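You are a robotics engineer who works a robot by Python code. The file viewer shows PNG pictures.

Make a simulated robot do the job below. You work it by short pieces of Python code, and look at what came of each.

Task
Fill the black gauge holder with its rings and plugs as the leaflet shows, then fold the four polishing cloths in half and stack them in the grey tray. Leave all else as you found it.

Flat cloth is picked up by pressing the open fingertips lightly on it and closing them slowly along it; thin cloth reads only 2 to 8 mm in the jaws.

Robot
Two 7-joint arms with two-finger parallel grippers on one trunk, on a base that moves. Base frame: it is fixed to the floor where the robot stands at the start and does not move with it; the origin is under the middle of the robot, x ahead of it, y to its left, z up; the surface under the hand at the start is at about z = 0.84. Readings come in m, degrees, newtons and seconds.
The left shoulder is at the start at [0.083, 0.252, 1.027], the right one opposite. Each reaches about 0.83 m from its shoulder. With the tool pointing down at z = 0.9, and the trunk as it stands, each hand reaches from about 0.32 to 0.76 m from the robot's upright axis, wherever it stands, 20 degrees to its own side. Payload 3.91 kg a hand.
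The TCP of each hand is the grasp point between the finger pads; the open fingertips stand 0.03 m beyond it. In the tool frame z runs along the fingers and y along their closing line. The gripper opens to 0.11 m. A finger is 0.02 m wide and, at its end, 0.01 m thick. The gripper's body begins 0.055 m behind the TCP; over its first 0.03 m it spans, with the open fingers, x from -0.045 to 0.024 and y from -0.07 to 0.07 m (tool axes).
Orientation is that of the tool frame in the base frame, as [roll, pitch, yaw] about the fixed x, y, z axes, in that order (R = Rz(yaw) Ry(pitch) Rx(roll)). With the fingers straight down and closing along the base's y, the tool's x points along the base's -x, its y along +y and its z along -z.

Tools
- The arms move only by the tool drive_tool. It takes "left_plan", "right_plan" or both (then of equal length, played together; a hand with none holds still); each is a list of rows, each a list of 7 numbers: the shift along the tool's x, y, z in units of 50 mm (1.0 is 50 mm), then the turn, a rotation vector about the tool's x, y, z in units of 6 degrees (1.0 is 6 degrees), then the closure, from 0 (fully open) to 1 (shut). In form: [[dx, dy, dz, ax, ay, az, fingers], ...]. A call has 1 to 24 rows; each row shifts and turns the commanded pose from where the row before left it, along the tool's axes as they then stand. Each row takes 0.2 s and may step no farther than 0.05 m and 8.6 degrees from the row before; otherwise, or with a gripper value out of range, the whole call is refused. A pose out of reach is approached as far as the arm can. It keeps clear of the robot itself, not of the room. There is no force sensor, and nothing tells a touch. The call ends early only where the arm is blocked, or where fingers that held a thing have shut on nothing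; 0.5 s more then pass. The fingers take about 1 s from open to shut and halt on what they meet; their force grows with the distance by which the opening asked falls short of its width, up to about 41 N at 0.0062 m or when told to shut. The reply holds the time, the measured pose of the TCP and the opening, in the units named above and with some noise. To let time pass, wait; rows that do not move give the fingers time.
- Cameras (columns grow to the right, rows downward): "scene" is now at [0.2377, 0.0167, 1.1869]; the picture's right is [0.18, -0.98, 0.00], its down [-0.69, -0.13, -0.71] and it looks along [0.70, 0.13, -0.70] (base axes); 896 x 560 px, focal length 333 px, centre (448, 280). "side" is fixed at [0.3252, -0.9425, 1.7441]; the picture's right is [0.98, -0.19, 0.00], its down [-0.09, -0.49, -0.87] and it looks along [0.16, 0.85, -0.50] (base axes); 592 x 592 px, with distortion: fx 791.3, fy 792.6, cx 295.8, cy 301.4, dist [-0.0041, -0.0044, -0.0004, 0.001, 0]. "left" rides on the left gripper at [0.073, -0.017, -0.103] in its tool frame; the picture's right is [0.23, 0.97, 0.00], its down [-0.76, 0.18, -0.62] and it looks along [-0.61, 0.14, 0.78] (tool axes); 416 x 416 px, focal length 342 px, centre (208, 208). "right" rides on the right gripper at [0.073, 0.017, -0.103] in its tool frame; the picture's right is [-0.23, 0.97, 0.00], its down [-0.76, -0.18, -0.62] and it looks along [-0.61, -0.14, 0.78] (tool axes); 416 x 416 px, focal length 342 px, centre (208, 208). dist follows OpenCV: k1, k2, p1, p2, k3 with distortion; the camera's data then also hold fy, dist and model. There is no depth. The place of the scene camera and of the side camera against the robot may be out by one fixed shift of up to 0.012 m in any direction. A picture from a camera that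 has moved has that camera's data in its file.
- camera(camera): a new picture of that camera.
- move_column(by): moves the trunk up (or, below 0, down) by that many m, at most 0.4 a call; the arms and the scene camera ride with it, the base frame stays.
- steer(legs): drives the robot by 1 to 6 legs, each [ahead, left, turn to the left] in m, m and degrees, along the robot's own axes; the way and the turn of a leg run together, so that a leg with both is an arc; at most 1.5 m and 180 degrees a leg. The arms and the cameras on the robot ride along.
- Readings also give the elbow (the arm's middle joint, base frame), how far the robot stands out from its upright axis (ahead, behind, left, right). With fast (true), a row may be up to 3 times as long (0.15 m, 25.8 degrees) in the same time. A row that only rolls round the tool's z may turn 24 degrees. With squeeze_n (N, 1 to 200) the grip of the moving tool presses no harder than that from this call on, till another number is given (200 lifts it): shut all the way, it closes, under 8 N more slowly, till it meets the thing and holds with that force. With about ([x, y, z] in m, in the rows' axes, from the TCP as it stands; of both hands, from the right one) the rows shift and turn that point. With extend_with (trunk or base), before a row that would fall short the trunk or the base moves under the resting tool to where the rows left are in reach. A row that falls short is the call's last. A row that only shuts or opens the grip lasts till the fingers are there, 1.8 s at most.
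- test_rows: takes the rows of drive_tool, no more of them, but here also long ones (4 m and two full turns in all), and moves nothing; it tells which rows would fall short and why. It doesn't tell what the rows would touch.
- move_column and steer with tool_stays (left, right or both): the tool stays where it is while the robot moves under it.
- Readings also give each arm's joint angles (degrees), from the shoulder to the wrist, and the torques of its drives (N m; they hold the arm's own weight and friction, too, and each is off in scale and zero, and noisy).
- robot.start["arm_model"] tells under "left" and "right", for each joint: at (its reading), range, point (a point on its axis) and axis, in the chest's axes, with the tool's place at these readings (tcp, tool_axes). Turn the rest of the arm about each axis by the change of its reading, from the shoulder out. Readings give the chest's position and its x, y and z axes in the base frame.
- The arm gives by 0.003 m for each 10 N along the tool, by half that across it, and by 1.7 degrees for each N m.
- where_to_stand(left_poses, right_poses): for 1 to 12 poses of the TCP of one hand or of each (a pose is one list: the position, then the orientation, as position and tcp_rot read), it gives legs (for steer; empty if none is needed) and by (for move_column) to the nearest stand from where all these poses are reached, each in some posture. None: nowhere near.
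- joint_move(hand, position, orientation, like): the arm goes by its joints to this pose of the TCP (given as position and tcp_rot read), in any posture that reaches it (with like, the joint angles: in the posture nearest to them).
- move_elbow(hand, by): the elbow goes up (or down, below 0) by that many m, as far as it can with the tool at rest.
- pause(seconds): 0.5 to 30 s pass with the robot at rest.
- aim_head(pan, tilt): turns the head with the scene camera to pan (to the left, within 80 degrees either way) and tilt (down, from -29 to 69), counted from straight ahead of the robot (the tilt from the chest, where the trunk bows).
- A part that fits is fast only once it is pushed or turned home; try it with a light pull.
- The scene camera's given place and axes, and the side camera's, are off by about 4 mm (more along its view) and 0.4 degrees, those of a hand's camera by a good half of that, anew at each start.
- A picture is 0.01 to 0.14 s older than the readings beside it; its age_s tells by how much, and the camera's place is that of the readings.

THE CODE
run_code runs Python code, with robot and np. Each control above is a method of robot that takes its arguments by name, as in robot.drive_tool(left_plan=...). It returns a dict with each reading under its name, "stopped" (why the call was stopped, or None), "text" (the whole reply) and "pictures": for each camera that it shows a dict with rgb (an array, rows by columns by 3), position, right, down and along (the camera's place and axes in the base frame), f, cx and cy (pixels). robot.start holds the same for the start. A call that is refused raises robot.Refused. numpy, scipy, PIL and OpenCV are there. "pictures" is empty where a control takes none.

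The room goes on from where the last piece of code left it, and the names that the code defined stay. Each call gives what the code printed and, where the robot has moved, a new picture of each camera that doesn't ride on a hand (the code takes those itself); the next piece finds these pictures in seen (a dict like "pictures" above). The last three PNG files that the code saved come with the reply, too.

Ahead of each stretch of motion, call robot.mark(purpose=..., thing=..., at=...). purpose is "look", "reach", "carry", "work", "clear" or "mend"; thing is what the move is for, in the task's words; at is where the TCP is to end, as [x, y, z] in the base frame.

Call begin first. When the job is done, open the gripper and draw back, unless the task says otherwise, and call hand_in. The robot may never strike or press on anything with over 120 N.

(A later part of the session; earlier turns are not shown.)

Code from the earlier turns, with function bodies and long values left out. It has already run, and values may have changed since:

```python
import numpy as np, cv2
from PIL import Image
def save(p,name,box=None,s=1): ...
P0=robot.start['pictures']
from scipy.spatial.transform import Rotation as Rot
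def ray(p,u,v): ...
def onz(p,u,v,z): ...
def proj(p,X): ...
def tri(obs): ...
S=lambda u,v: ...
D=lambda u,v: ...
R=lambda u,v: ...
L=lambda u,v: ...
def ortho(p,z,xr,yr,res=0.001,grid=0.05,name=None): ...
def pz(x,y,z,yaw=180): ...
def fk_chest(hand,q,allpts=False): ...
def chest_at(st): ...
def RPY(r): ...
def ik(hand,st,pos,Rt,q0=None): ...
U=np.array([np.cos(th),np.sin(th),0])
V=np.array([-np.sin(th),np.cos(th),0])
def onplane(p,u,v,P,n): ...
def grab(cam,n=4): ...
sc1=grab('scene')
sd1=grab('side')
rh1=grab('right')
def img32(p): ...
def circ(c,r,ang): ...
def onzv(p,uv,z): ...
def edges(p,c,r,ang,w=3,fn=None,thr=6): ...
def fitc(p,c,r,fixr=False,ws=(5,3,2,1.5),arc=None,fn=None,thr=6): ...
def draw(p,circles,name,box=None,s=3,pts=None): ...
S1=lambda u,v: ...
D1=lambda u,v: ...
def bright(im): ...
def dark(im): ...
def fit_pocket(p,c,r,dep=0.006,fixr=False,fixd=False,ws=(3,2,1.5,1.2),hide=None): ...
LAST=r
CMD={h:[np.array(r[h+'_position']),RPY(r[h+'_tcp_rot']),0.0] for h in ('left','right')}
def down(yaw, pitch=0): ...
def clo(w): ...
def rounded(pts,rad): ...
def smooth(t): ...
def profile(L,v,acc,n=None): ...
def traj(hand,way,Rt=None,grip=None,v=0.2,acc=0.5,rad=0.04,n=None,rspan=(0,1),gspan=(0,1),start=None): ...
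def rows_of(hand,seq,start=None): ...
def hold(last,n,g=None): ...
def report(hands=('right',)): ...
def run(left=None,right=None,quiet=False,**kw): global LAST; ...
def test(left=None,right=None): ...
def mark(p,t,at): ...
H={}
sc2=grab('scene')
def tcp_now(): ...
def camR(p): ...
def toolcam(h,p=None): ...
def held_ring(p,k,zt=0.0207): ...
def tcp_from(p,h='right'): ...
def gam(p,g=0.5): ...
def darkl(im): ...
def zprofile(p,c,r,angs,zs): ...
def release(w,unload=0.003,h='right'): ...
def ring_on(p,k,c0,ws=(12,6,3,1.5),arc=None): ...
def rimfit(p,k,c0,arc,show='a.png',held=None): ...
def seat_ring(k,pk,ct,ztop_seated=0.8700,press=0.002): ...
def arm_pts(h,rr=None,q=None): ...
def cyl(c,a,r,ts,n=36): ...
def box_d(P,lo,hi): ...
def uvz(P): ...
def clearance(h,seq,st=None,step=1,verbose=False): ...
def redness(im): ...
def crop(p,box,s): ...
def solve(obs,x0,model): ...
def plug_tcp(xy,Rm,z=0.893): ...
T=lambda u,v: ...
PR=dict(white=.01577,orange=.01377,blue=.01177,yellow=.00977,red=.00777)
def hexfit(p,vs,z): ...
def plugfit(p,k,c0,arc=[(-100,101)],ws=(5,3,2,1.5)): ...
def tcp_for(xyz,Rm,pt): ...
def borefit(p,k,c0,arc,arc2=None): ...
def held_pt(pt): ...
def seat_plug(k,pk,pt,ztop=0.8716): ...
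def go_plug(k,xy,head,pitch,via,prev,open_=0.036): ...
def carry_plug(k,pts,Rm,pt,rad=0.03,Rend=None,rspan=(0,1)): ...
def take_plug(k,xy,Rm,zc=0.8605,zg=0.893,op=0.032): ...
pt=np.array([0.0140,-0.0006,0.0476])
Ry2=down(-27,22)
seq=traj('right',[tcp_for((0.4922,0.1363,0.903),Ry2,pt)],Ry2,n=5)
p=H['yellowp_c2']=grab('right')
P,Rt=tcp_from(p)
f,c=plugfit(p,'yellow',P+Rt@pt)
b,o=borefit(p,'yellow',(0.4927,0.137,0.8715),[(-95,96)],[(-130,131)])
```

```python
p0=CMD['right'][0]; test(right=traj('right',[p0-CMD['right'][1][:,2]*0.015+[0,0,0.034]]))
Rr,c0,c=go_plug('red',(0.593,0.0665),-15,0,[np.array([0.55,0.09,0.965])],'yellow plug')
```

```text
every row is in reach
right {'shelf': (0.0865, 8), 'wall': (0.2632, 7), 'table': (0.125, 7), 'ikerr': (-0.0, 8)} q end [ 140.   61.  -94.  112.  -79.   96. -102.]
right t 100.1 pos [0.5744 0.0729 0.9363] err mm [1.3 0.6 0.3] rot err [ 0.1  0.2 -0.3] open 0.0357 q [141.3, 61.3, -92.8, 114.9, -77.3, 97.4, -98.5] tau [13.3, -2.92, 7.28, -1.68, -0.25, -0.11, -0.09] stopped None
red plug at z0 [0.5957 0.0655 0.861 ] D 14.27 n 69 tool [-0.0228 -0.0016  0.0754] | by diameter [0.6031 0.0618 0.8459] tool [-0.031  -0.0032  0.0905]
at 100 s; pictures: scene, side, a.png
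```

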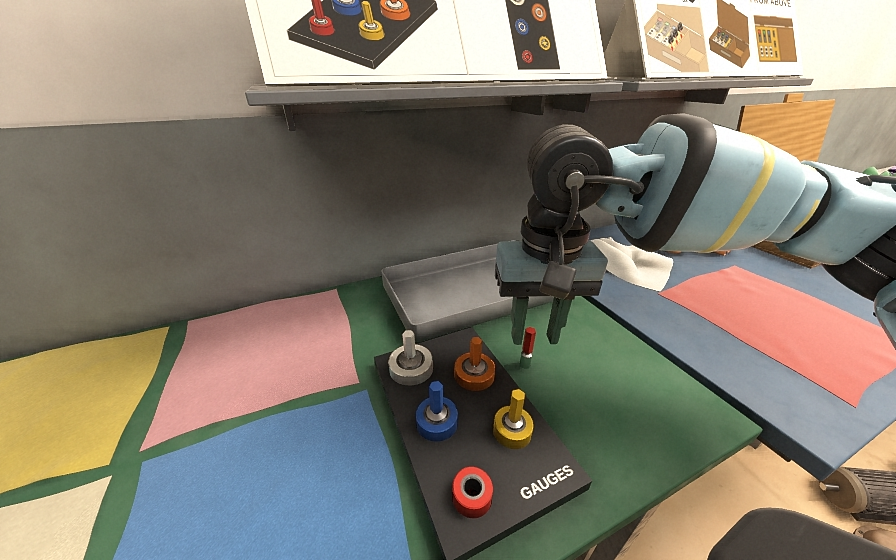

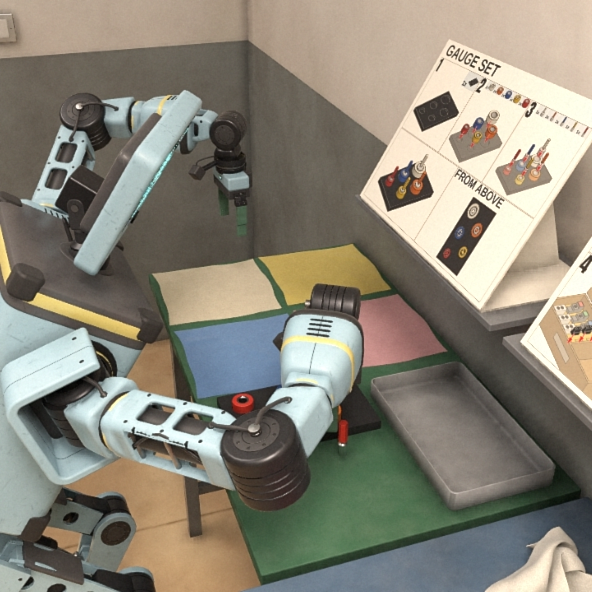

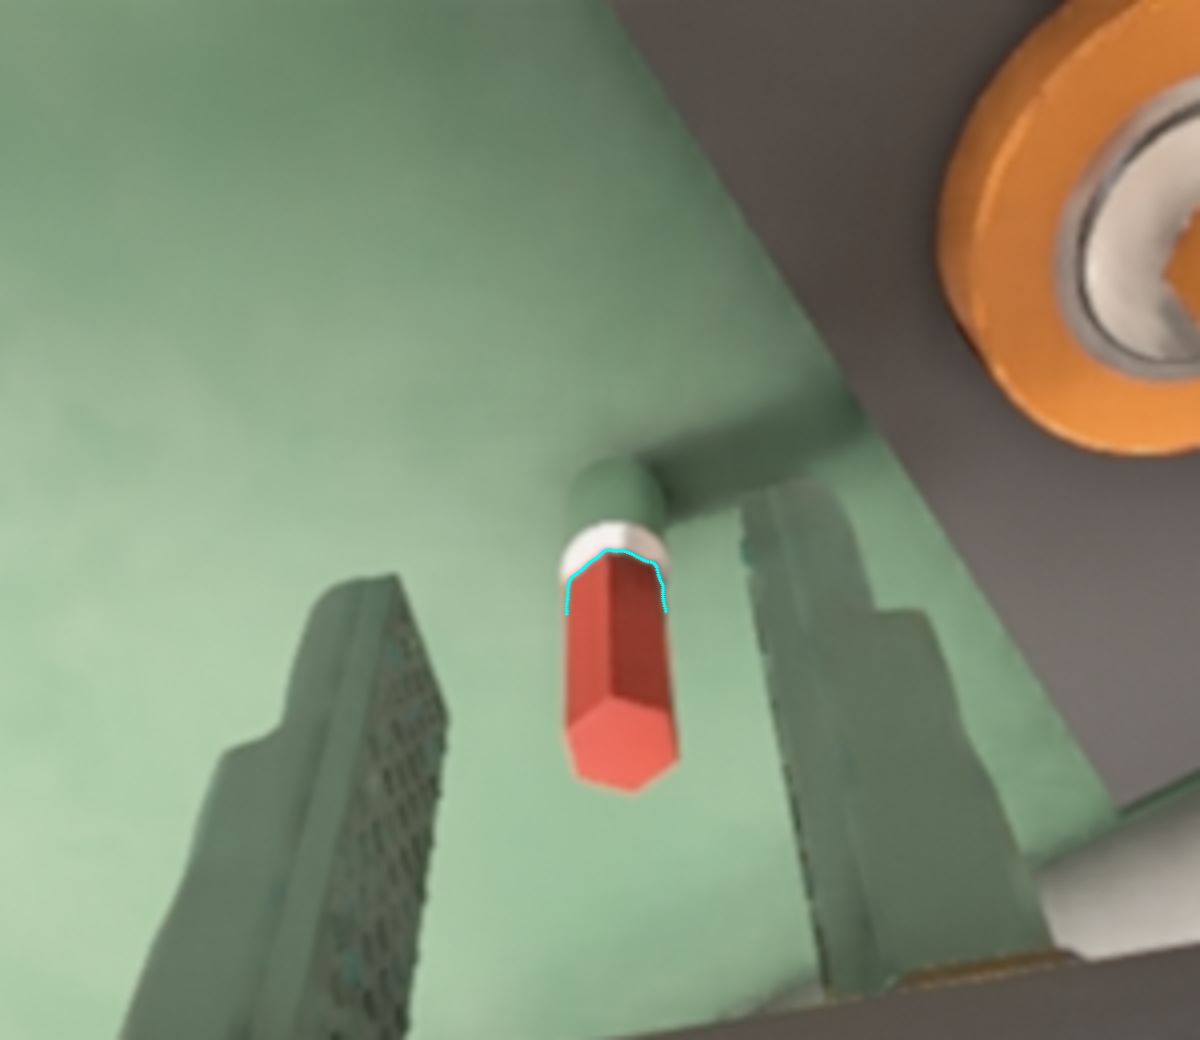

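```python
p=H['redp_hov']
def minch(im): return im.min(-1)
def plugfit(p,k,c0,arc=[(-95,96)],ws=(4,3,2,1.5)):
    f=fitc(p,c0,PR[k],ws=ws,arc=arc,fn=minch,thr=3); P,Rt=tcp_from(p)
    print(k,'plug',f['c'],'D',round(f['r']*2000,2),'n',f['n'],f['N'],'tool',Rt.T@(f['c']-P)); return f,f['c']
f,c=plugfit(p,'red',onz(p,*T(614,573),0.8605),ws=(2,2,1.5))
hexfit(p,[T(*q) for q in [(565,727),(611,695),(668,710),(680,758),(633,794),(575,777)]],0.904)
pt=take_plug('red',c[:2],Rr,0.8605); print(pt)
p=H['redp_grip']; f,c=plugfit(p,'red',(c[0],c[1],0.8605))
draw(gam(p,0.7),[],'a.png',(130,40,290,240),6,f['e'])
```

```text
red plug [0.5924 0.0671 0.8605] D 15.65 n 61 61 tool [-0.0192 -0.0008  0.0759]
top [0.5927 0.0672 0.904 ] 7.35 vertex dir -16.9
right t 101.8 pos [0.594  0.0675 0.909 ] err mm [1.5 0.8 0. ] rot err [0.1 0.1 0.2] open 0.0139 q [139.3, 61.0, -95.8, 112.0, -80.5, 94.0, -102.2] tau [13.41, -2.35, 8.33, -1.86, -0.17, -0.1, -0.15] stopped None
red plug [0.5925 0.067  0.8605] D 15.41 n 61 64 tool [ 0.0013 -0.0007  0.0487]
[ 0.0013 -0.0007  0.0487]
red plug [0.5925 0.067  0.8605] D 15.41 n 61 64 tool [ 0.0013 -0.0007  0.0487]
at 102 s; pictures: scene, side, a.png
```

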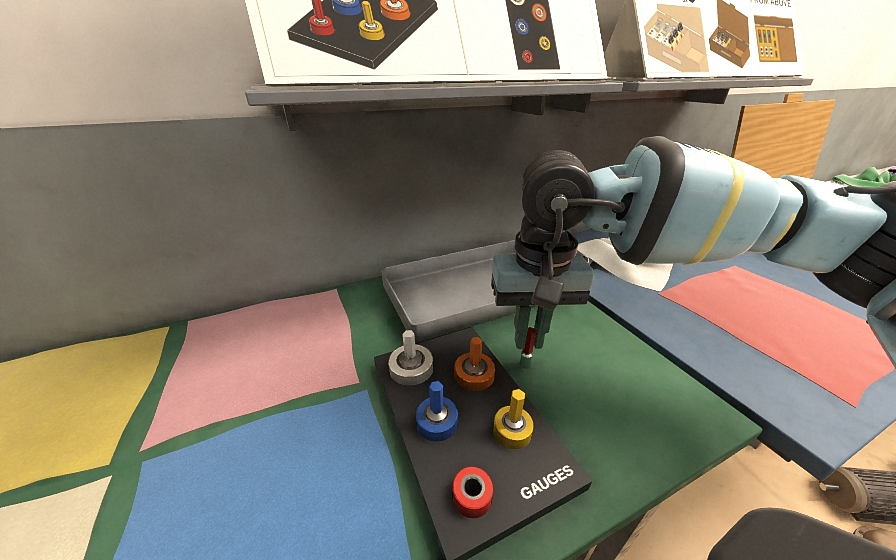

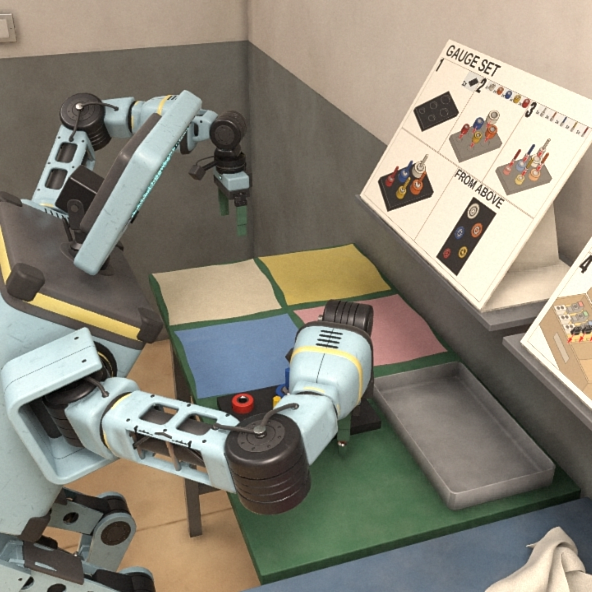

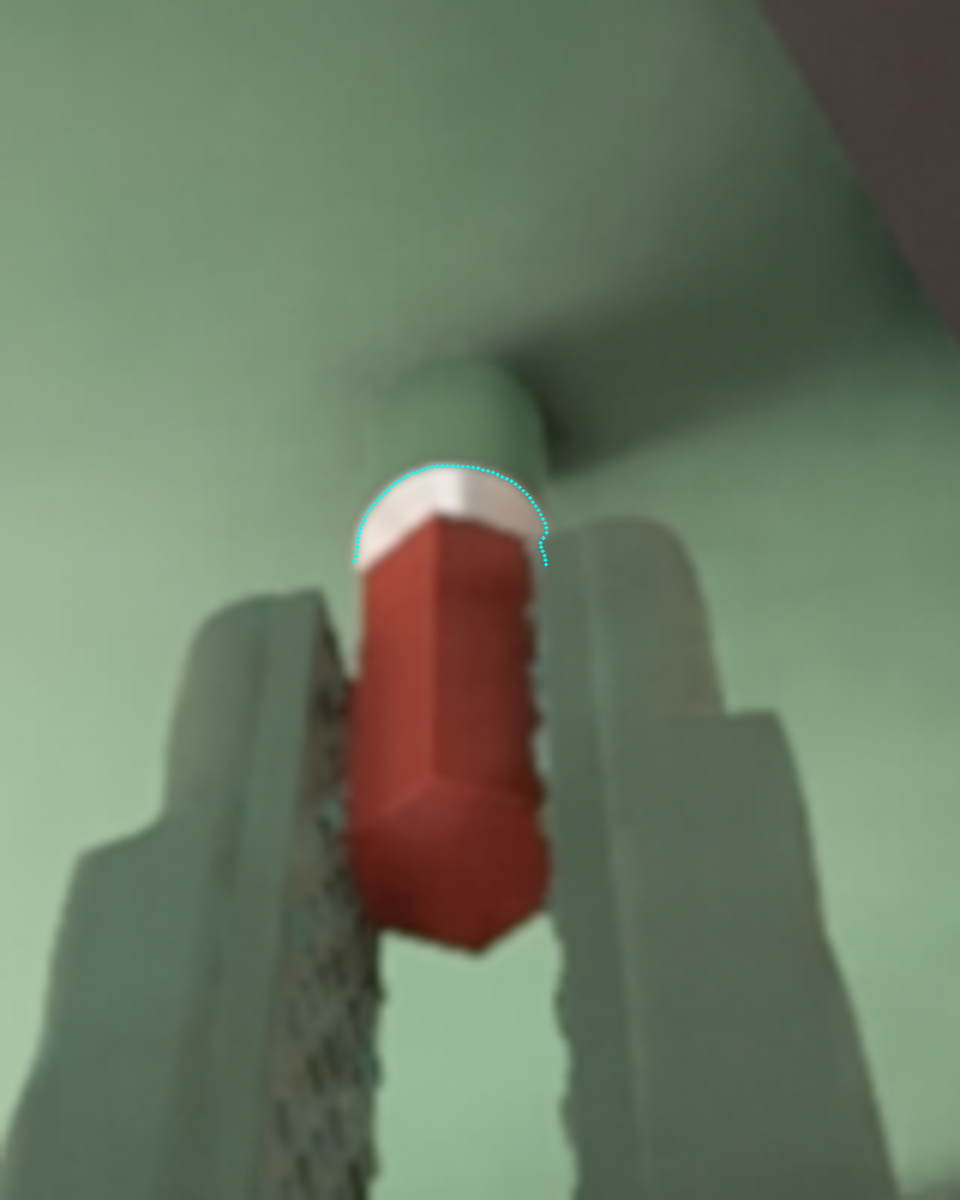

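```python
pts=[(0.59,0.069,0.94),(0.52,0.13,0.96),(0.455,0.192,0.955),(0.441,0.204,0.9115)]
Re=down(0,0)
seq=traj('right',[tcp_for(q,Re,pt) for q in pts],Re); test(right=seq+[[seq[-1][0]+[0,0,-0.042],Re,1]])
carry_plug('red',pts,Rr,pt,rad=0.03,Rend=Re,rspan=(0.2,0.8))
```

```text
every row is in reach
right {'shelf': (0.0794, 2), 'wall': (0.2651, 0), 'table': (0.1328, 0), 'ikerr': (-0.0, 10)} q end [148.  41. -89. 131. -66.  91. -78.]
right t 104.4 pos [0.4432 0.2063 0.9611] err mm [0.9 1.6 0.9] rot err [-0.1 -0.  -0. ] open 0.0139 q [147.8, 41.1, -89.6, 130.3, -66.2, 90.8, -78.7] tau [12.74, -1.98, 6.59, -3.38, -0.06, -0.17, -0.1] stopped None
red plug [0.4422 0.2055 0.9124] D 15.9 n 58 58 tool [ 0.001  -0.0007  0.0487]
bush [0.4429 0.2042 0.8705] D 23.38 (23.51) n 71/71 | outer [0.4424 0.2043 0.8698] D 38.32 n 54/54
bush [0.4425 0.2043 0.8715] D 23.26 (23.51) n 71/71 | outer [0.4421 0.2044 0.8708] D 38.12 n 54/54
bush [0.4421 0.2044 0.8725] D 23.14 (23.51) n 71/71 | outer [0.4417 0.2045 0.8718] D 37.93 n 54/54
at 104 s; pictures: scene, side, a.png
```

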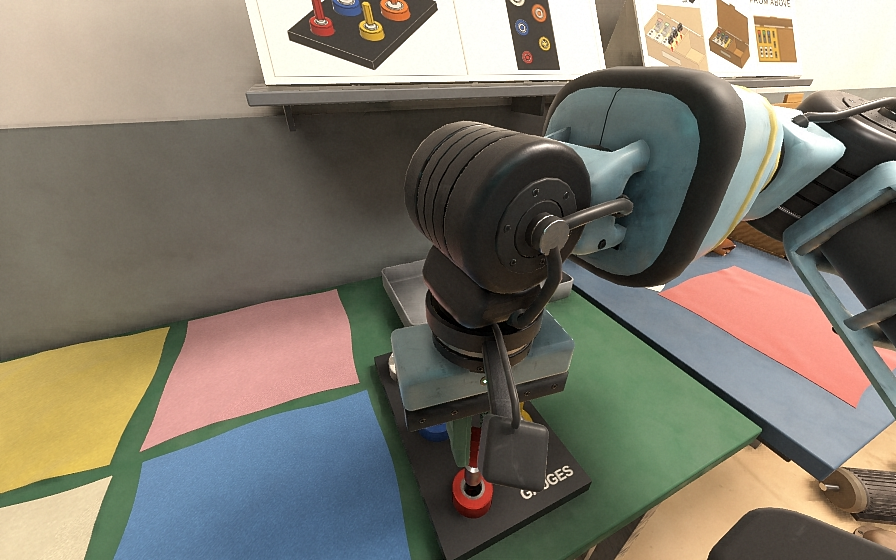

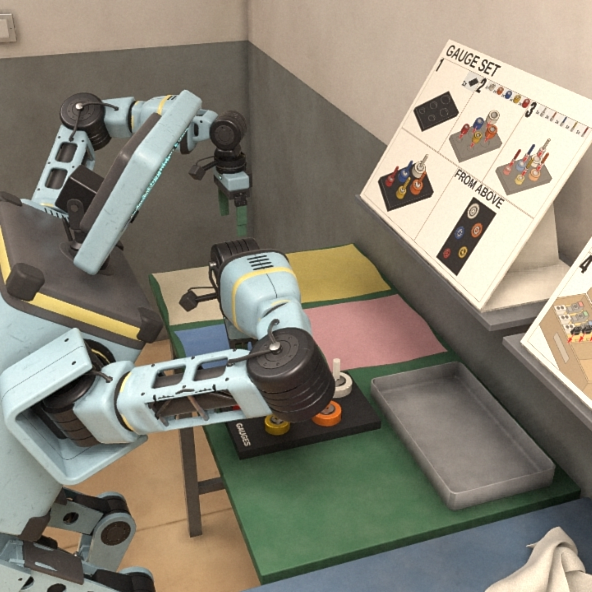

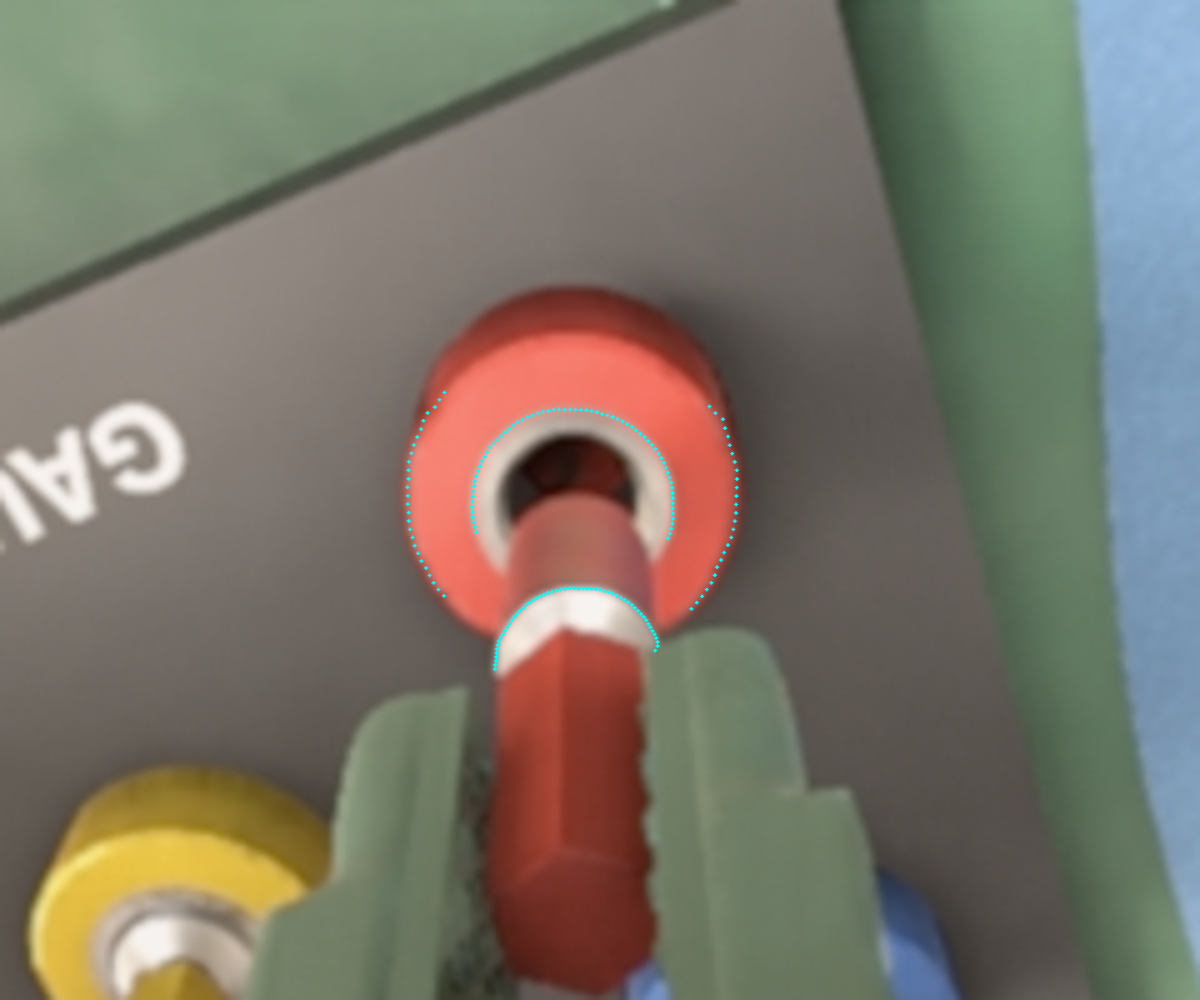

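```python
seat_plug('red',(0.4425,0.2043),np.array([0.0012,-0.0007,0.0487]),ztop=0.8713)
```

```text
mouth [0.4432 0.2042 0.8962] trim mm [-0.44  0.04  0.  ]
right t 106.3 pos [0.4439 0.2052 0.9355] err mm [1.5 1.6 0.2] rot err [-0.1 -0.  -0. ] open 0.0139 q [144.8, 41.6, -91.3, 132.1, -70.3, 89.0, -77.9] tau [13.13, -1.06, 6.86, -3.29, -0.1, -0.1, -0.14] stopped None
entered [0.4427 0.2043 0.8868] lag mm -0.5
right t 107.4 pos [0.4435 0.2045 0.9215] err mm [1.1 0.9 2.2] rot err [-0. -0. -0.] open 0.0139 q [143.1, 41.8, -92.3, 133.1, -72.7, 88.0, -77.3] tau [12.12, -2.3, 5.7, -2.88, -0.08, -0.24, -0.21] stopped None
down [0.4422 0.2038 0.8729] cone base over ring top mm 1.6
red plug [0.4423 0.2039 0.8729] D 15.71 n 58 58 tool [ 0.0011 -0.0006  0.0487]
at 107 s; pictures: scene, side, a.png
```

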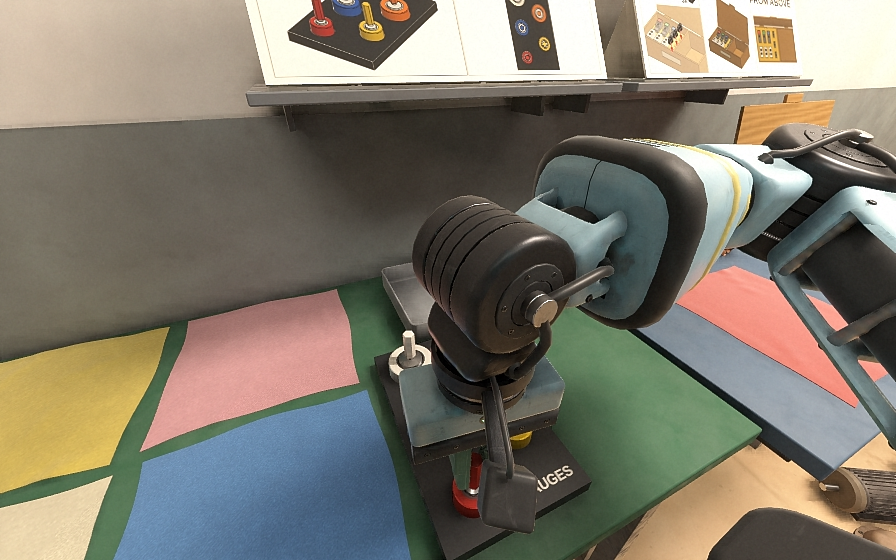

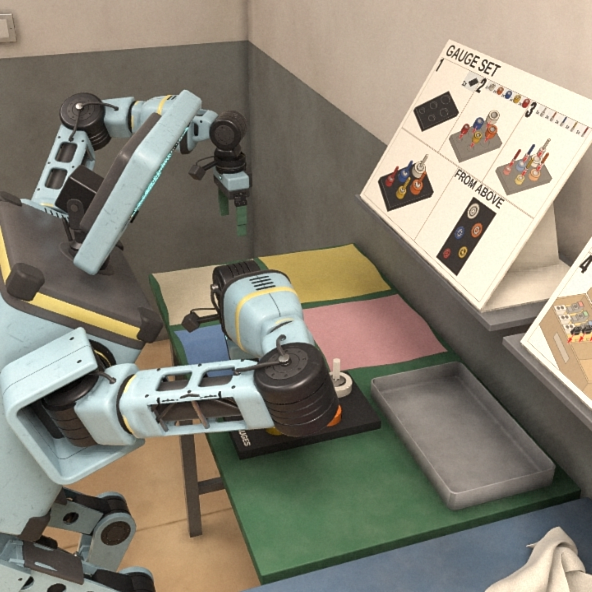

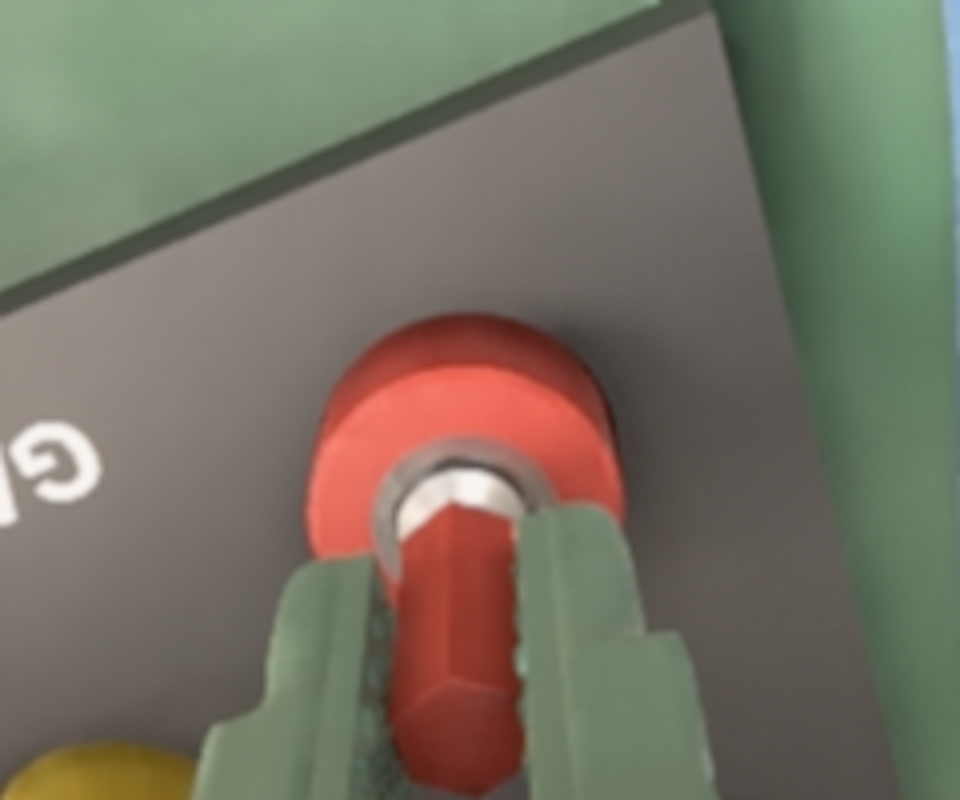

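```python
sd=grab('side',3)
st=LAST['robot x, y, heading']; pts=[]
for z in (0.0,0.25):
    pts.append(circ([st[0],st[1],z],0.3,np.linspace(0,2*np.pi,90)))
draw(gam(sd,0.7),[],'a.png',(0,400,260,592),5,proj(sd,np.concatenate(pts)))
def W(u,v,z=0.0): return u*U+v*V+np.array([0,0,z])
def ortho_uv(p,z,ur,vr,res=0.001,name=None,grid=0.05):
    us_=np.arange(ur[1],ur[0],-res); vs_=np.arange(vr[1],vr[0],-res)
    A,B=np.meshgrid(us_,vs_,indexing='ij'); Pn=A.reshape(-1,1)*U+B.reshape(-1,1)*V+[0,0,z]
    uv=(proj(p,Pn)-0.5).astype(np.float32); uv[((Pn-p['position'])@p['along'])<=0]=-100
    im=cv2.remap(np.ascontiguousarray(p['rgb']),uv[:,0].reshape(A.shape),uv[:,1].reshape(A.shape),cv2.INTER_CUBIC); ov=im.copy()
    gu=np.arange(np.ceil(ur[0]/grid)*grid,ur[1],grid); gv=np.arange(np.ceil(vr[0]/grid)*grid,vr[1],grid)
    for x in gu: r_=int(round((ur[1]-x)/res)); cv2.line(ov,(0,r_),(im.shape[1],r_),(0,255,255),1)
    for y in gv: c_=int(round((vr[1]-y)/res)); cv2.line(ov,(c_,0),(c_,im.shape[0]),(0,255,255),1)
    im=cv2.addWeighted(im,0.7,ov,0.3,0)
    for x in gu: cv2.putText(im,'%.2f'%x,(2,int(round((ur[1]-x)/res))-2),0,0.4,(255,0,255),1)
    for y in gv: cv2.putText(im,'%.2f'%y,(int(round((vr[1]-y)/res))+2,12),0,0.4,(255,0,255),1)
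    if name: Image.fromarray(im).save(name)
    return im
ortho_uv(sc2,0.838,(0.35,1.0),(-0.3,0.8),0.0008,'b.png')
ortho_uv(sd1,0.838,(0.35,1.0),(-0.3,0.8),0.0008,'c.png')
```

```text
at 107 s; pictures: a.png, b.png, c.png
```

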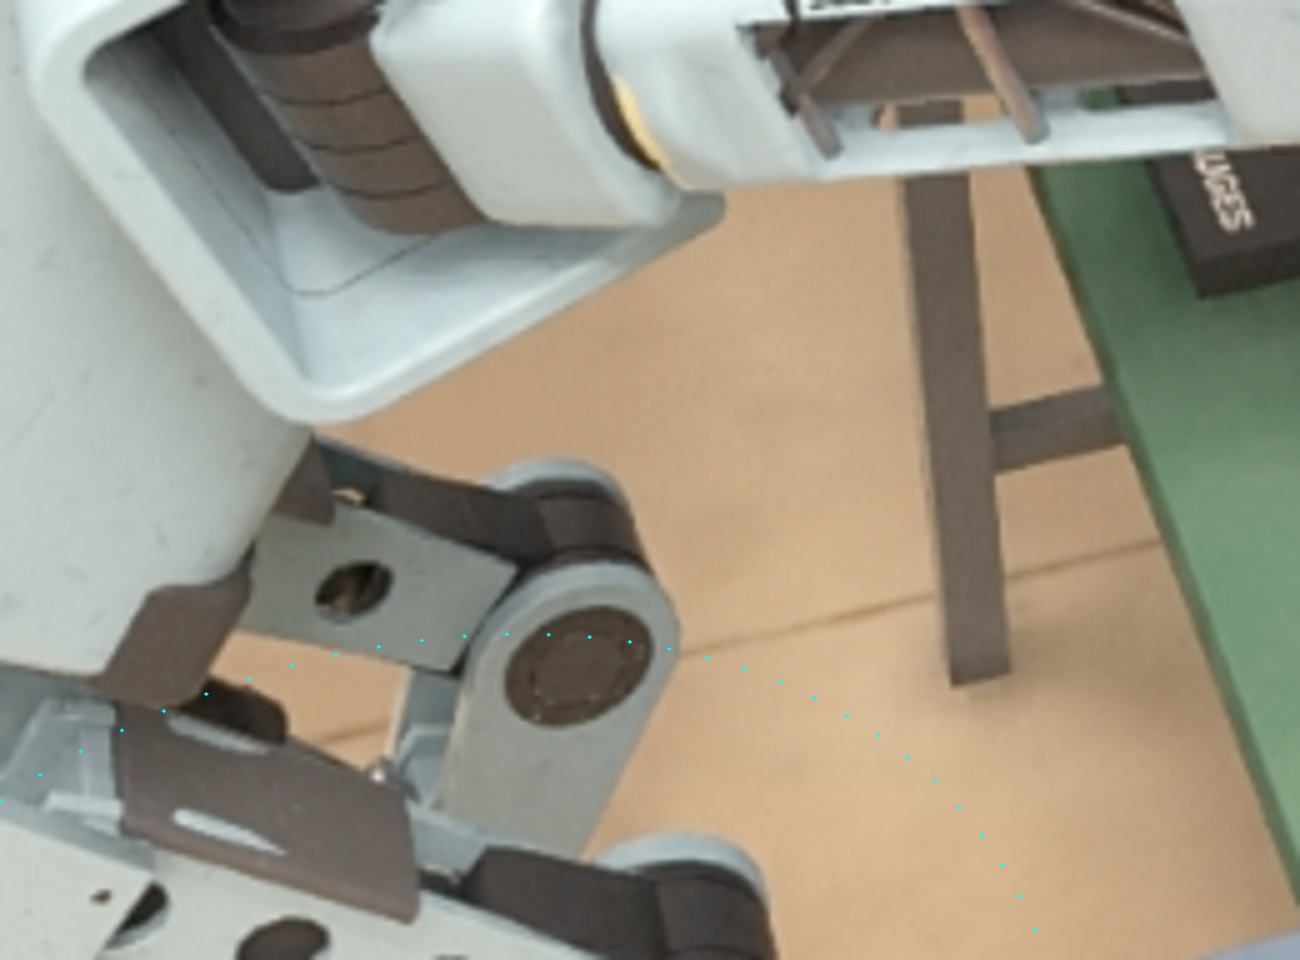

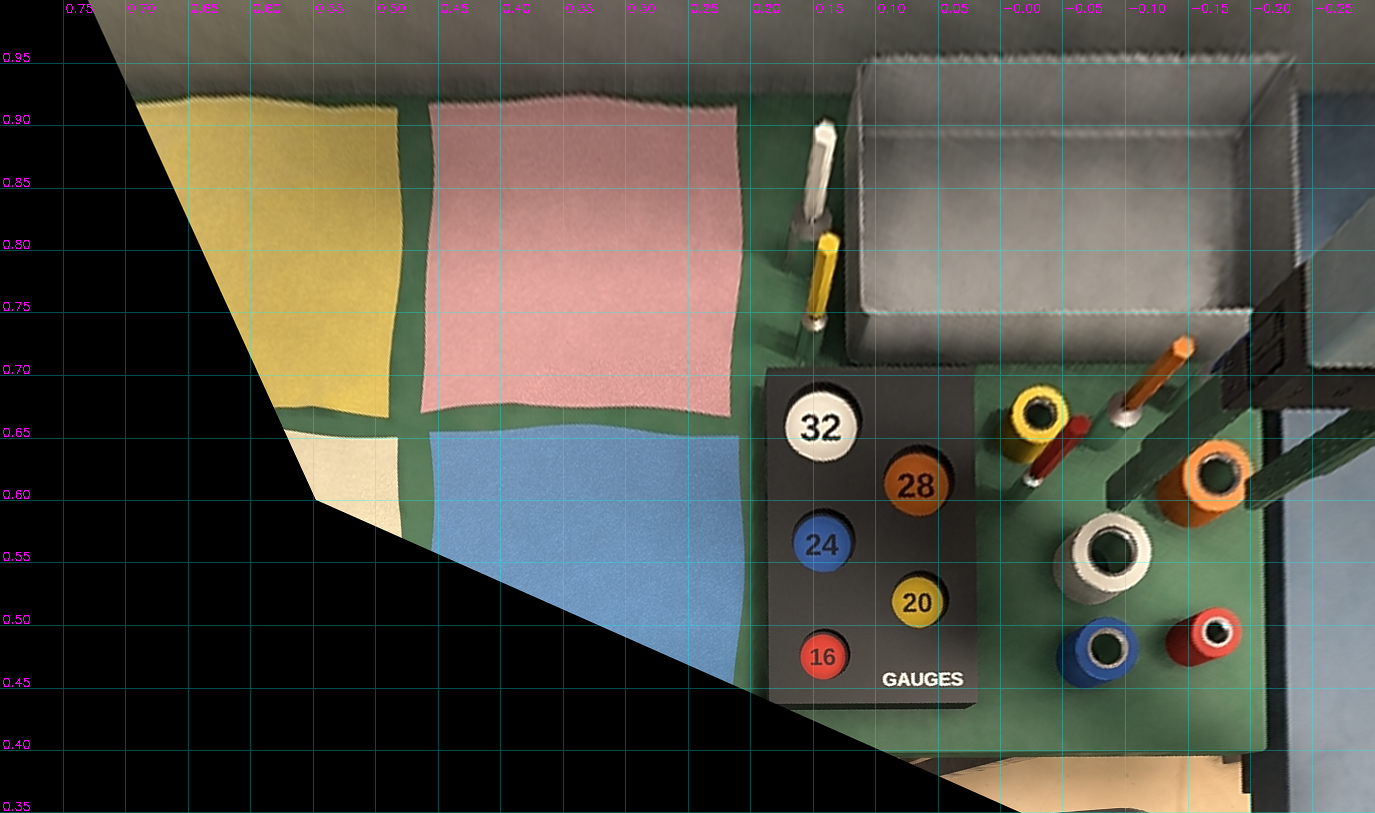

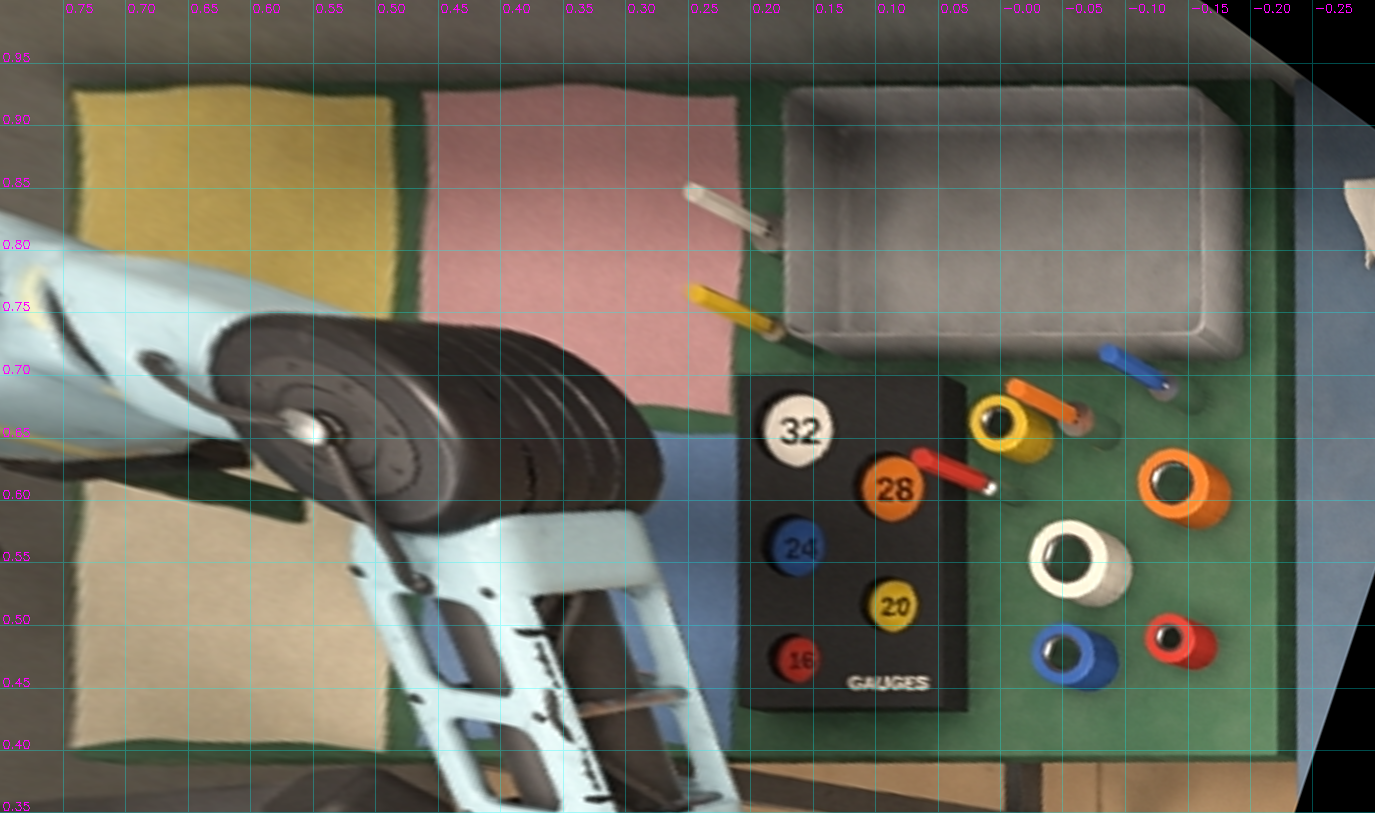

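```python
HD=7.8
def Rcl(tilt=0,head=-90,side=0):
    return Rot.from_rotvec(-V*np.radians(tilt)).as_matrix()@Rot.from_rotvec(U*np.radians(side)).as_matrix()@down(HD+head)
TIP=0.0305
def tip2tcp(p,Rm): return np.array(p)-Rm[:,2]*TIP
def pair(u,v,z,tilt,half=0.105):
    Rm=Rcl(tilt); return {'left':(tip2tcp(W(u,v+half,z),Rm),Rm),'right':(tip2tcp(W(u,v-half,z),Rm),Rm)}
PO={'blue':pair(.527,.335,.84,0),'blue up':pair(.56,.335,.99,10),'pink':pair(.792,.335,.84,0),'beige':pair(.527,.612,.84,0),'beige up':pair(.55,.612,.99,10),'yellow':pair(.792,.612,.84,0),
    'tray in':pair(.85,-.035,.99,55),'tray0':pair(.885,-.035,.945,50),'tray1':pair(.772,-.035,.852,30)}
def wrist_d(st,k):
    c,A=chest_at(st); o=[]
    for h,s in (('left',1),('right',-1)):
        p,Rm=PO[k][h]; o.append(np.linalg.norm(p-Rm[:,2]*0.189-(c+A@[0.02,0.252*s,0])))
    return o
def stand(u,v,h): p=W(u,v); return (p[0],p[1],HD+h)
print('now u,v',W(0,0)+np.array([st[0],st[1],0])@U,np.array([st[0],st[1],0])@V)
res=[]
for keys in (['blue','pink','tray in','tray0','tray1'],['tray in','tray0','tray1'],['beige','yellow'],['blue','pink','beige','yellow'],['pink','tray0','tray1']):
    res=[]
    for u in np.arange(0.06,0.25,0.01):
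        for v in np.arange(0.05,0.50,0.01):
            for h in range(-30,41,5):
                d=np.array([wrist_d(stand(u,v,h),k) for k in keys]); res.append((min(0.635-d.max(),d.min()-0.245),u,v,h,d.min(),d.max()))
    res.sort(reverse=True); print(keys); print(np.array(res[:5]).round(3))
```

```text
now u,v [0.0996 0.0996 0.0996] 0.2595910731232849
['blue', 'pink', 'tray in', 'tray0', 'tray1']
[[ 0.061  0.21   0.09  15.     0.307  0.574]
 [ 0.059  0.21   0.08  15.     0.307  0.576]
 [ 0.058  0.21   0.1   15.     0.308  0.577]
 [ 0.054  0.22   0.12  15.     0.299  0.579]
 [ 0.054  0.21   0.07  15.     0.308  0.581]]
['tray in', 'tray0', 'tray1']
[[  0.165   0.24    0.17  -15.      0.41    0.468]
 [  0.164   0.24    0.16  -15.      0.409   0.467]
 [  0.163   0.24    0.15  -15.      0.408   0.466]
 [  0.162   0.2     0.05   -5.      0.408   0.473]
 [  0.162   0.24    0.18  -15.      0.411   0.473]]
['beige', 'yellow']
[[ 0.066  0.24   0.36  20.     0.311  0.569]
 [ 0.065  0.24   0.35  20.     0.314  0.57 ]
 [ 0.063  0.21   0.39  15.     0.31   0.572]
 [ 0.063  0.22   0.35  15.     0.311  0.572]
 [ 0.063  0.21   0.4   15.     0.308  0.571]]
['blue', 'pink', 'beige', 'yellow']
[[0.022 0.17  0.47  0.    0.276 0.613]
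 [0.021 0.18  0.45  0.    0.267 0.614]
 [0.021 0.18  0.49  0.    0.266 0.61 ]
 [0.021 0.18  0.47  0.    0.266 0.604]
 [0.021 0.18  0.46  0.    0.266 0.609]]
['pink', 'tray0', 'tray1']
[[ 0.083  0.24   0.2    0.     0.351  0.552]
 [ 0.081  0.24   0.19   0.     0.349  0.554]
 [ 0.08   0.24   0.17   5.     0.325  0.552]
 [ 0.079  0.23   0.16   5.     0.333  0.556]
 [ 0.079  0.24   0.23  -5.     0.379  0.556]]
at 107 s; pictures: none, as the robot has not moved
```

```python
print('foot',[onz(sd,57,545,z) for z in (0.0,0.05,0.1)],'knee',onz(sd,136,527,0.45),onz(sd,136,527,0.55))
def metrics(st,k):
    c,A=chest_at(st); o=[]
    for h,s in (('left',1),('right',-1)):
        p,Rm=PO[k][h]; w=A.T@(p-Rm[:,2]*0.189-c)-[0.02,0.252*s,0]; d=np.linalg.norm(w)
        al=np.degrees(np.arccos(np.clip((0.334**2+d*d-0.309**2)/(2*0.334*d),-1,1)))
        o.append((d,np.degrees(np.arcsin(w[1]*s/d))+al))
    return np.array(o)
def best(keys,ur=(0.06,0.235)):
    res=[]
    for u in np.arange(*ur,0.02):
        for v in np.arange(0.03,0.50,0.02):
            for h in range(-30,41,5):
                m=np.concatenate([metrics(stand(u,v,h),k) for k in keys]); res.append((min(0.635-m[:,0].max(),m[:,0].min()-0.245,m[:,1].min()*0.003),u,v,h,m[:,0].min(),m[:,0].max(),m[:,1].min()))
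    res.sort(reverse=True); print(keys); print(np.array(res[:4]).round(3))
TR=['tray in','tray0','tray1']
for keys in (['blue','pink']+TR,['pink']+TR,TR,['beige','yellow'],['blue','pink'],['beige'],['yellow'],['blue']): best(keys)
sA=stand(0.18,0.2,0)
for seed in ([140,45,90,110,80,92,0],[140,45,-90,110,-80,92,0],[140,45,90,110,80,-92,0],[140,45,-90,110,80,-92,0],[140,45,90,110,-80,92,0],[140,45,90,110,-100,-92,0]):
    q,e,el=ik('left',sA,*PO['pink']['left'],seed); print(seed,q.round(0),round(e,1),el.round(2))
```

```text
foot [array([-0.0491,  0.7721,  0.    ]), array([-0.0384,  0.7229,  0.05  ]), array([-0.0277,  0.6738,  0.1   ])] knee [0.2141 0.3507 0.45  ] [0.2227 0.2508 0.55  ]
['blue', 'pink', 'tray in', 'tray0', 'tray1']
[[ -0.029   0.22    0.17    0.      0.227   0.581  -9.664]
 [ -0.03    0.22    0.13    5.      0.254   0.581  -9.855]
 [ -0.031   0.22    0.09   10.      0.285   0.583 -10.195]
 [ -0.031   0.22    0.07   10.      0.292   0.596 -10.269]]
['pink', 'tray in', 'tray0', 'tray1']
[[-0.029  0.22   0.21  -5.     0.393  0.583 -9.587]
 [-0.029  0.22   0.03  15.     0.302  0.601 -9.645]
 [-0.029  0.22   0.17   0.     0.364  0.581 -9.664]
 [-0.03   0.22   0.13   5.     0.339  0.581 -9.855]]
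['tray in', 'tray0', 'tray1']
[[  0.067   0.22    0.11  -15.      0.396   0.486  22.387]
 [  0.067   0.22    0.05  -10.      0.383   0.468  22.356]
 [  0.067   0.22    0.07  -10.      0.394   0.466  22.192]
 [  0.065   0.22    0.03   -5.      0.392   0.449  21.563]]
['beige', 'yellow']
[[ 0.044  0.2    0.49  10.     0.293  0.556 14.651]
 [ 0.035  0.18   0.49  10.     0.313  0.576 11.745]
 [ 0.035  0.22   0.47  15.     0.295  0.558 11.663]
 [ 0.034  0.22   0.45  15.     0.294  0.558 11.374]]
['blue', 'pink']
[[  0.043   0.2     0.29    5.      0.289   0.543  14.462]
 [  0.043   0.2     0.45  -10.      0.294   0.557  14.388]
 [  0.042   0.2     0.21   10.      0.293   0.556  14.154]
 [  0.041   0.18    0.33    0.      0.302   0.552  13.63 ]]
['beige']
[[ 0.08   0.14   0.47  20.     0.333  0.397 26.531]
 [ 0.079  0.1    0.49  15.     0.371  0.415 26.479]
 [ 0.077  0.12   0.49  15.     0.356  0.395 25.829]
 [ 0.076  0.1    0.45  20.     0.375  0.437 25.178]]
['yellow']
[[ 0.048  0.22   0.49  10.     0.513  0.536 16.114]
 [ 0.044  0.2    0.49  10.     0.531  0.556 14.651]
 [ 0.043  0.22   0.43  15.     0.522  0.559 14.17 ]
 [ 0.041  0.22   0.45  15.     0.511  0.558 13.763]]
['blue']
[[  0.086   0.14    0.37   -5.      0.333   0.349  28.704]
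 [  0.085   0.12    0.37   -5.      0.35    0.367  28.253]
 [  0.084   0.14    0.33    0.      0.337   0.342  28.   ]
 [  0.084   0.12    0.41  -10.      0.349   0.38   27.962]]
[140, 45, 90, 110, 80, 92, 0] [156. -21. 145.  73.  46.  67.  63.] 23.2 [0.49 0.42 1.17]
[140, 45, -90, 110, -80, 92, 0] [ 135.   36. -101.   80.  -81.   87.  132.] 0.0 [0.46 0.69 1.07]
[140, 45, 90, 110, 80, -92, 0] [156. -21. 145.  73.  46.  67.  63.] 23.2 [0.49 0.42 1.17]
[140, 45, -90, 110, 80, -92, 0] [128.  37. -90.  80.  92. -93. -47.] 0.0 [0.46 0.7  1.04]
[140, 45, 90, 110, -80, 92, 0] [156. -21. 145.  73.  46.  67.  63.] 23.2 [0.49 0.42 1.17]
[140, 45, 90, 110, -100, -92, 0] [162. -21. 145. 113. -83. -47. 170.] 180.5 [0.48 0.42 1.2 ]
at 107 s; pictures: none, as the robot has not moved
```

```python
st=LAST['robot x, y, heading']; c,A=chest_at(st); sh=c+A@[0.02,-0.252,0]
for d in (0.45,0.55):
  for ang in (25,35,45,55):
    a=np.radians(ang+st[2]); p=np.array([sh[0]+d*np.cos(a),sh[1]+d*np.sin(a),0.875])
    seq=traj('right',[CMD['right'][0]+[0,0,0.06],p+[0,0,0.08],p],down(st[2]-90),v=0.2)
    q,e,el=ik('right',st,p,down(st[2]-90),LAST['right_joint angles']); print(d,ang,p.round(2),q.round(0),round(e,1)); test(right=seq)
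```

```text
0.45 25 [0.56 0.31 0.88] [ 139.   22. -102.  102.  -78.   82.  -13.] 0.0
every row is in reach
0.45 35 [0.5  0.37 0.88] [ 140.   12. -101.  102.  -76.   79.   -4.] 0.0
every row is in reach
0.45 45 [0.44 0.42 0.88] [ 143.    2. -101.  102.  -74.   77.    6.] 0.0
every row is in reach
0.45 55 [0.37 0.46 0.88] [ 146.   -8. -100.  102.  -71.   74.   14.] 0.0
every row is in reach
0.55 25 [0.64 0.37 0.88] [ 136.    9. -101.   73.  -76.   84.  -28.] 0.0
every row is in reach
0.55 35 [0.57 0.44 0.88] [ 137.   -1. -101.   73.  -75.   83.  -19.] 0.0
every row is in reach
0.55 45 [0.5  0.5  0.88] [ 138.  -11. -101.   73.  -73.   82.   -9.] 0.0
every row is in reach
0.55 55 [0.41 0.55 0.88] [ 141.  -21. -100.   73.  -70.   80.    0.] 0.0
right hand would fall short: row 10, 11, 12, 13, 14 (row 10: the arm would meet the robot's body; short by 0.013 m and 2.0 degrees; no clear posture reaches the last pose from here; it does with the base 0.071 m ahead and 0.071 to the left; it does with the tool turned by [15.0, 3.0, 0.0] degrees about the base axes; with extend_with the robot looks for a place from which the rows are in reach)
at 107 s; pictures: scene, side
```

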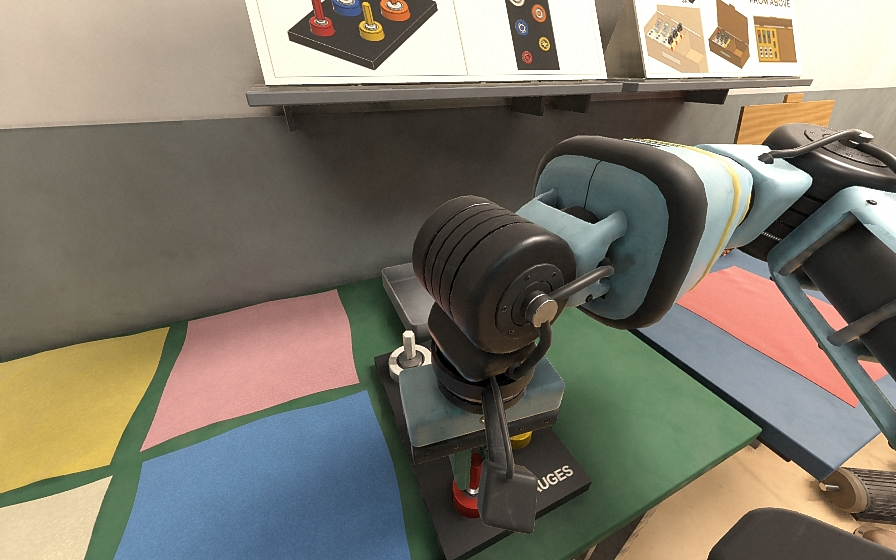

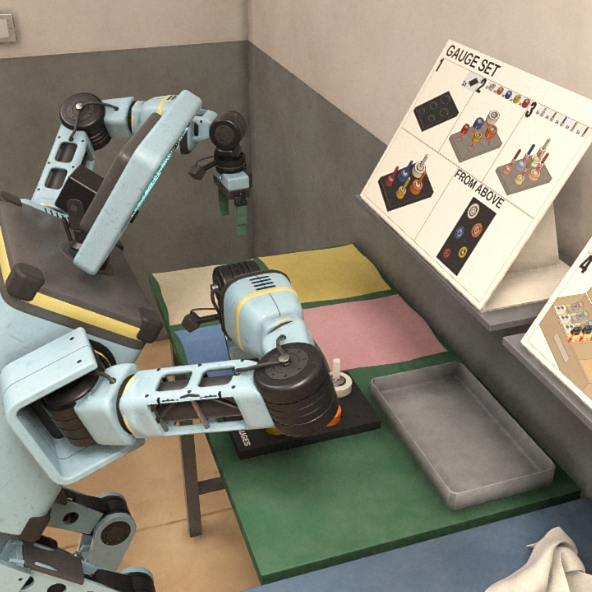

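```python
def uvof(X): return np.array([X@U,X@V])
S0=lambda u,v:(P0['scene'],u/3,140+v/3)
C={'blue':[S0(741,761),S0(971,333),S0(531,317),S0(106,727)],'pink':[S0(969,314),S0(1081,101),None,S0(539,299)],
   'beige':[S0(30,735),S0(485,322),S0(60,300),None],'yellow':[S0(492,302),S0(718,96),S0(400,86),S0(78,286)]}
for k,l in C.items(): print(k,[None if o is None else uvof(onz(*o,0.838)).round(4) for o in l])
# same corners in the right hand camera
p=rh1; print('hand: blue far right',uvof(onz(p,511/2.5,461/2.5,0.840)),'pink near right',uvof(onz(p,533/2.5,488/2.5,0.840)))
p=H['w_c1']; print('hand: blue far right',uvof(onz(p,790/2.5,180/2.5,0.840)),'pink near right',uvof(onz(p,822/2.5,238/2.5,0.840)))
p=H['wp_hov']; print('pink far right',uvof(onz(p,*T(1016,722),0.840)))
p=P0['left']; print('left hand: blue far right',uvof(onz(p,381/2.5,404/2.5,0.840)),'far left',uvof(onz(p,1000/2.5,462/2.5,0.840)),'pink',uvof(onz(p,399/2.5,438/2.5,0.840)),uvof(onz(p,997/2.5,493/2.5,0.840)))
for z in (0.850,0.854,0.858):
    f=fit_pocket(p,(0.531,0.217,z),0.0246,ws=(8,5,3,1.5)); print('left cam pocket 24',f['c'],f['r']*2000,f['n'])
# tray rim
for nm,a,b in (('NL',(411,330),(372,380.5)),('FL',(383,270),(458,362)),('FR',(517,241),(554,467)),('NR',(573,279),(453,493))):
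    X,e=tri([(sc2 if nm in('NL','FL','FR') else sc1,*a),(sd1,*b)]); print(nm,uvof(X),X[2],e)
save(sc1,'a.png',(370,230,590,350),6)
```

```text
blue [array([0.4001, 0.2147]), array([0.6465, 0.2068]), array([0.6484, 0.4542]), array([0.4019, 0.4612])]
pink [array([0.6626, 0.213 ]), array([0.9106, 0.2089]), None, array([0.6643, 0.4597])]
beige [array([0.3974, 0.4867]), array([0.643 , 0.4767]), array([0.6504, 0.7289]), None]
yellow [array([0.6603, 0.4844]), array([0.9054, 0.4777]), array([0.9095, 0.7229]), array([0.6633, 0.7311])]
hand: blue far right [0.6485 0.2068] pink near right [0.6634 0.2136]
hand: blue far right [0.6483 0.2054] pink near right [0.6635 0.2122]
pink far right [0.9126 0.2489]
left hand: blue far right [0.6528 0.2108] far left [0.6559 0.4637] pink [0.6681 0.2179] [0.6713 0.4695]
left cam pocket 24 [0.5334 0.2179 0.85  ] 50.29747131157727 112
left cam pocket 24 [0.532  0.2193 0.854 ] 49.588814474593576 112
left cam pocket 24 [0.5306 0.2206 0.858 ] 48.859945875197546 112
NL [0.7136 0.1255] 0.8682239752803582 [2.7, 2.7]
FL [0.8927 0.1214] 0.8744311645391114 [1.9, 1.9]
FR [ 0.8972 -0.19  ] 0.8718942542546834 [1.4, 1.4]
NR [ 0.7151 -0.1909] 0.8736353856533733 [0.3, 0.3]
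at 107 s; pictures: a.png
```

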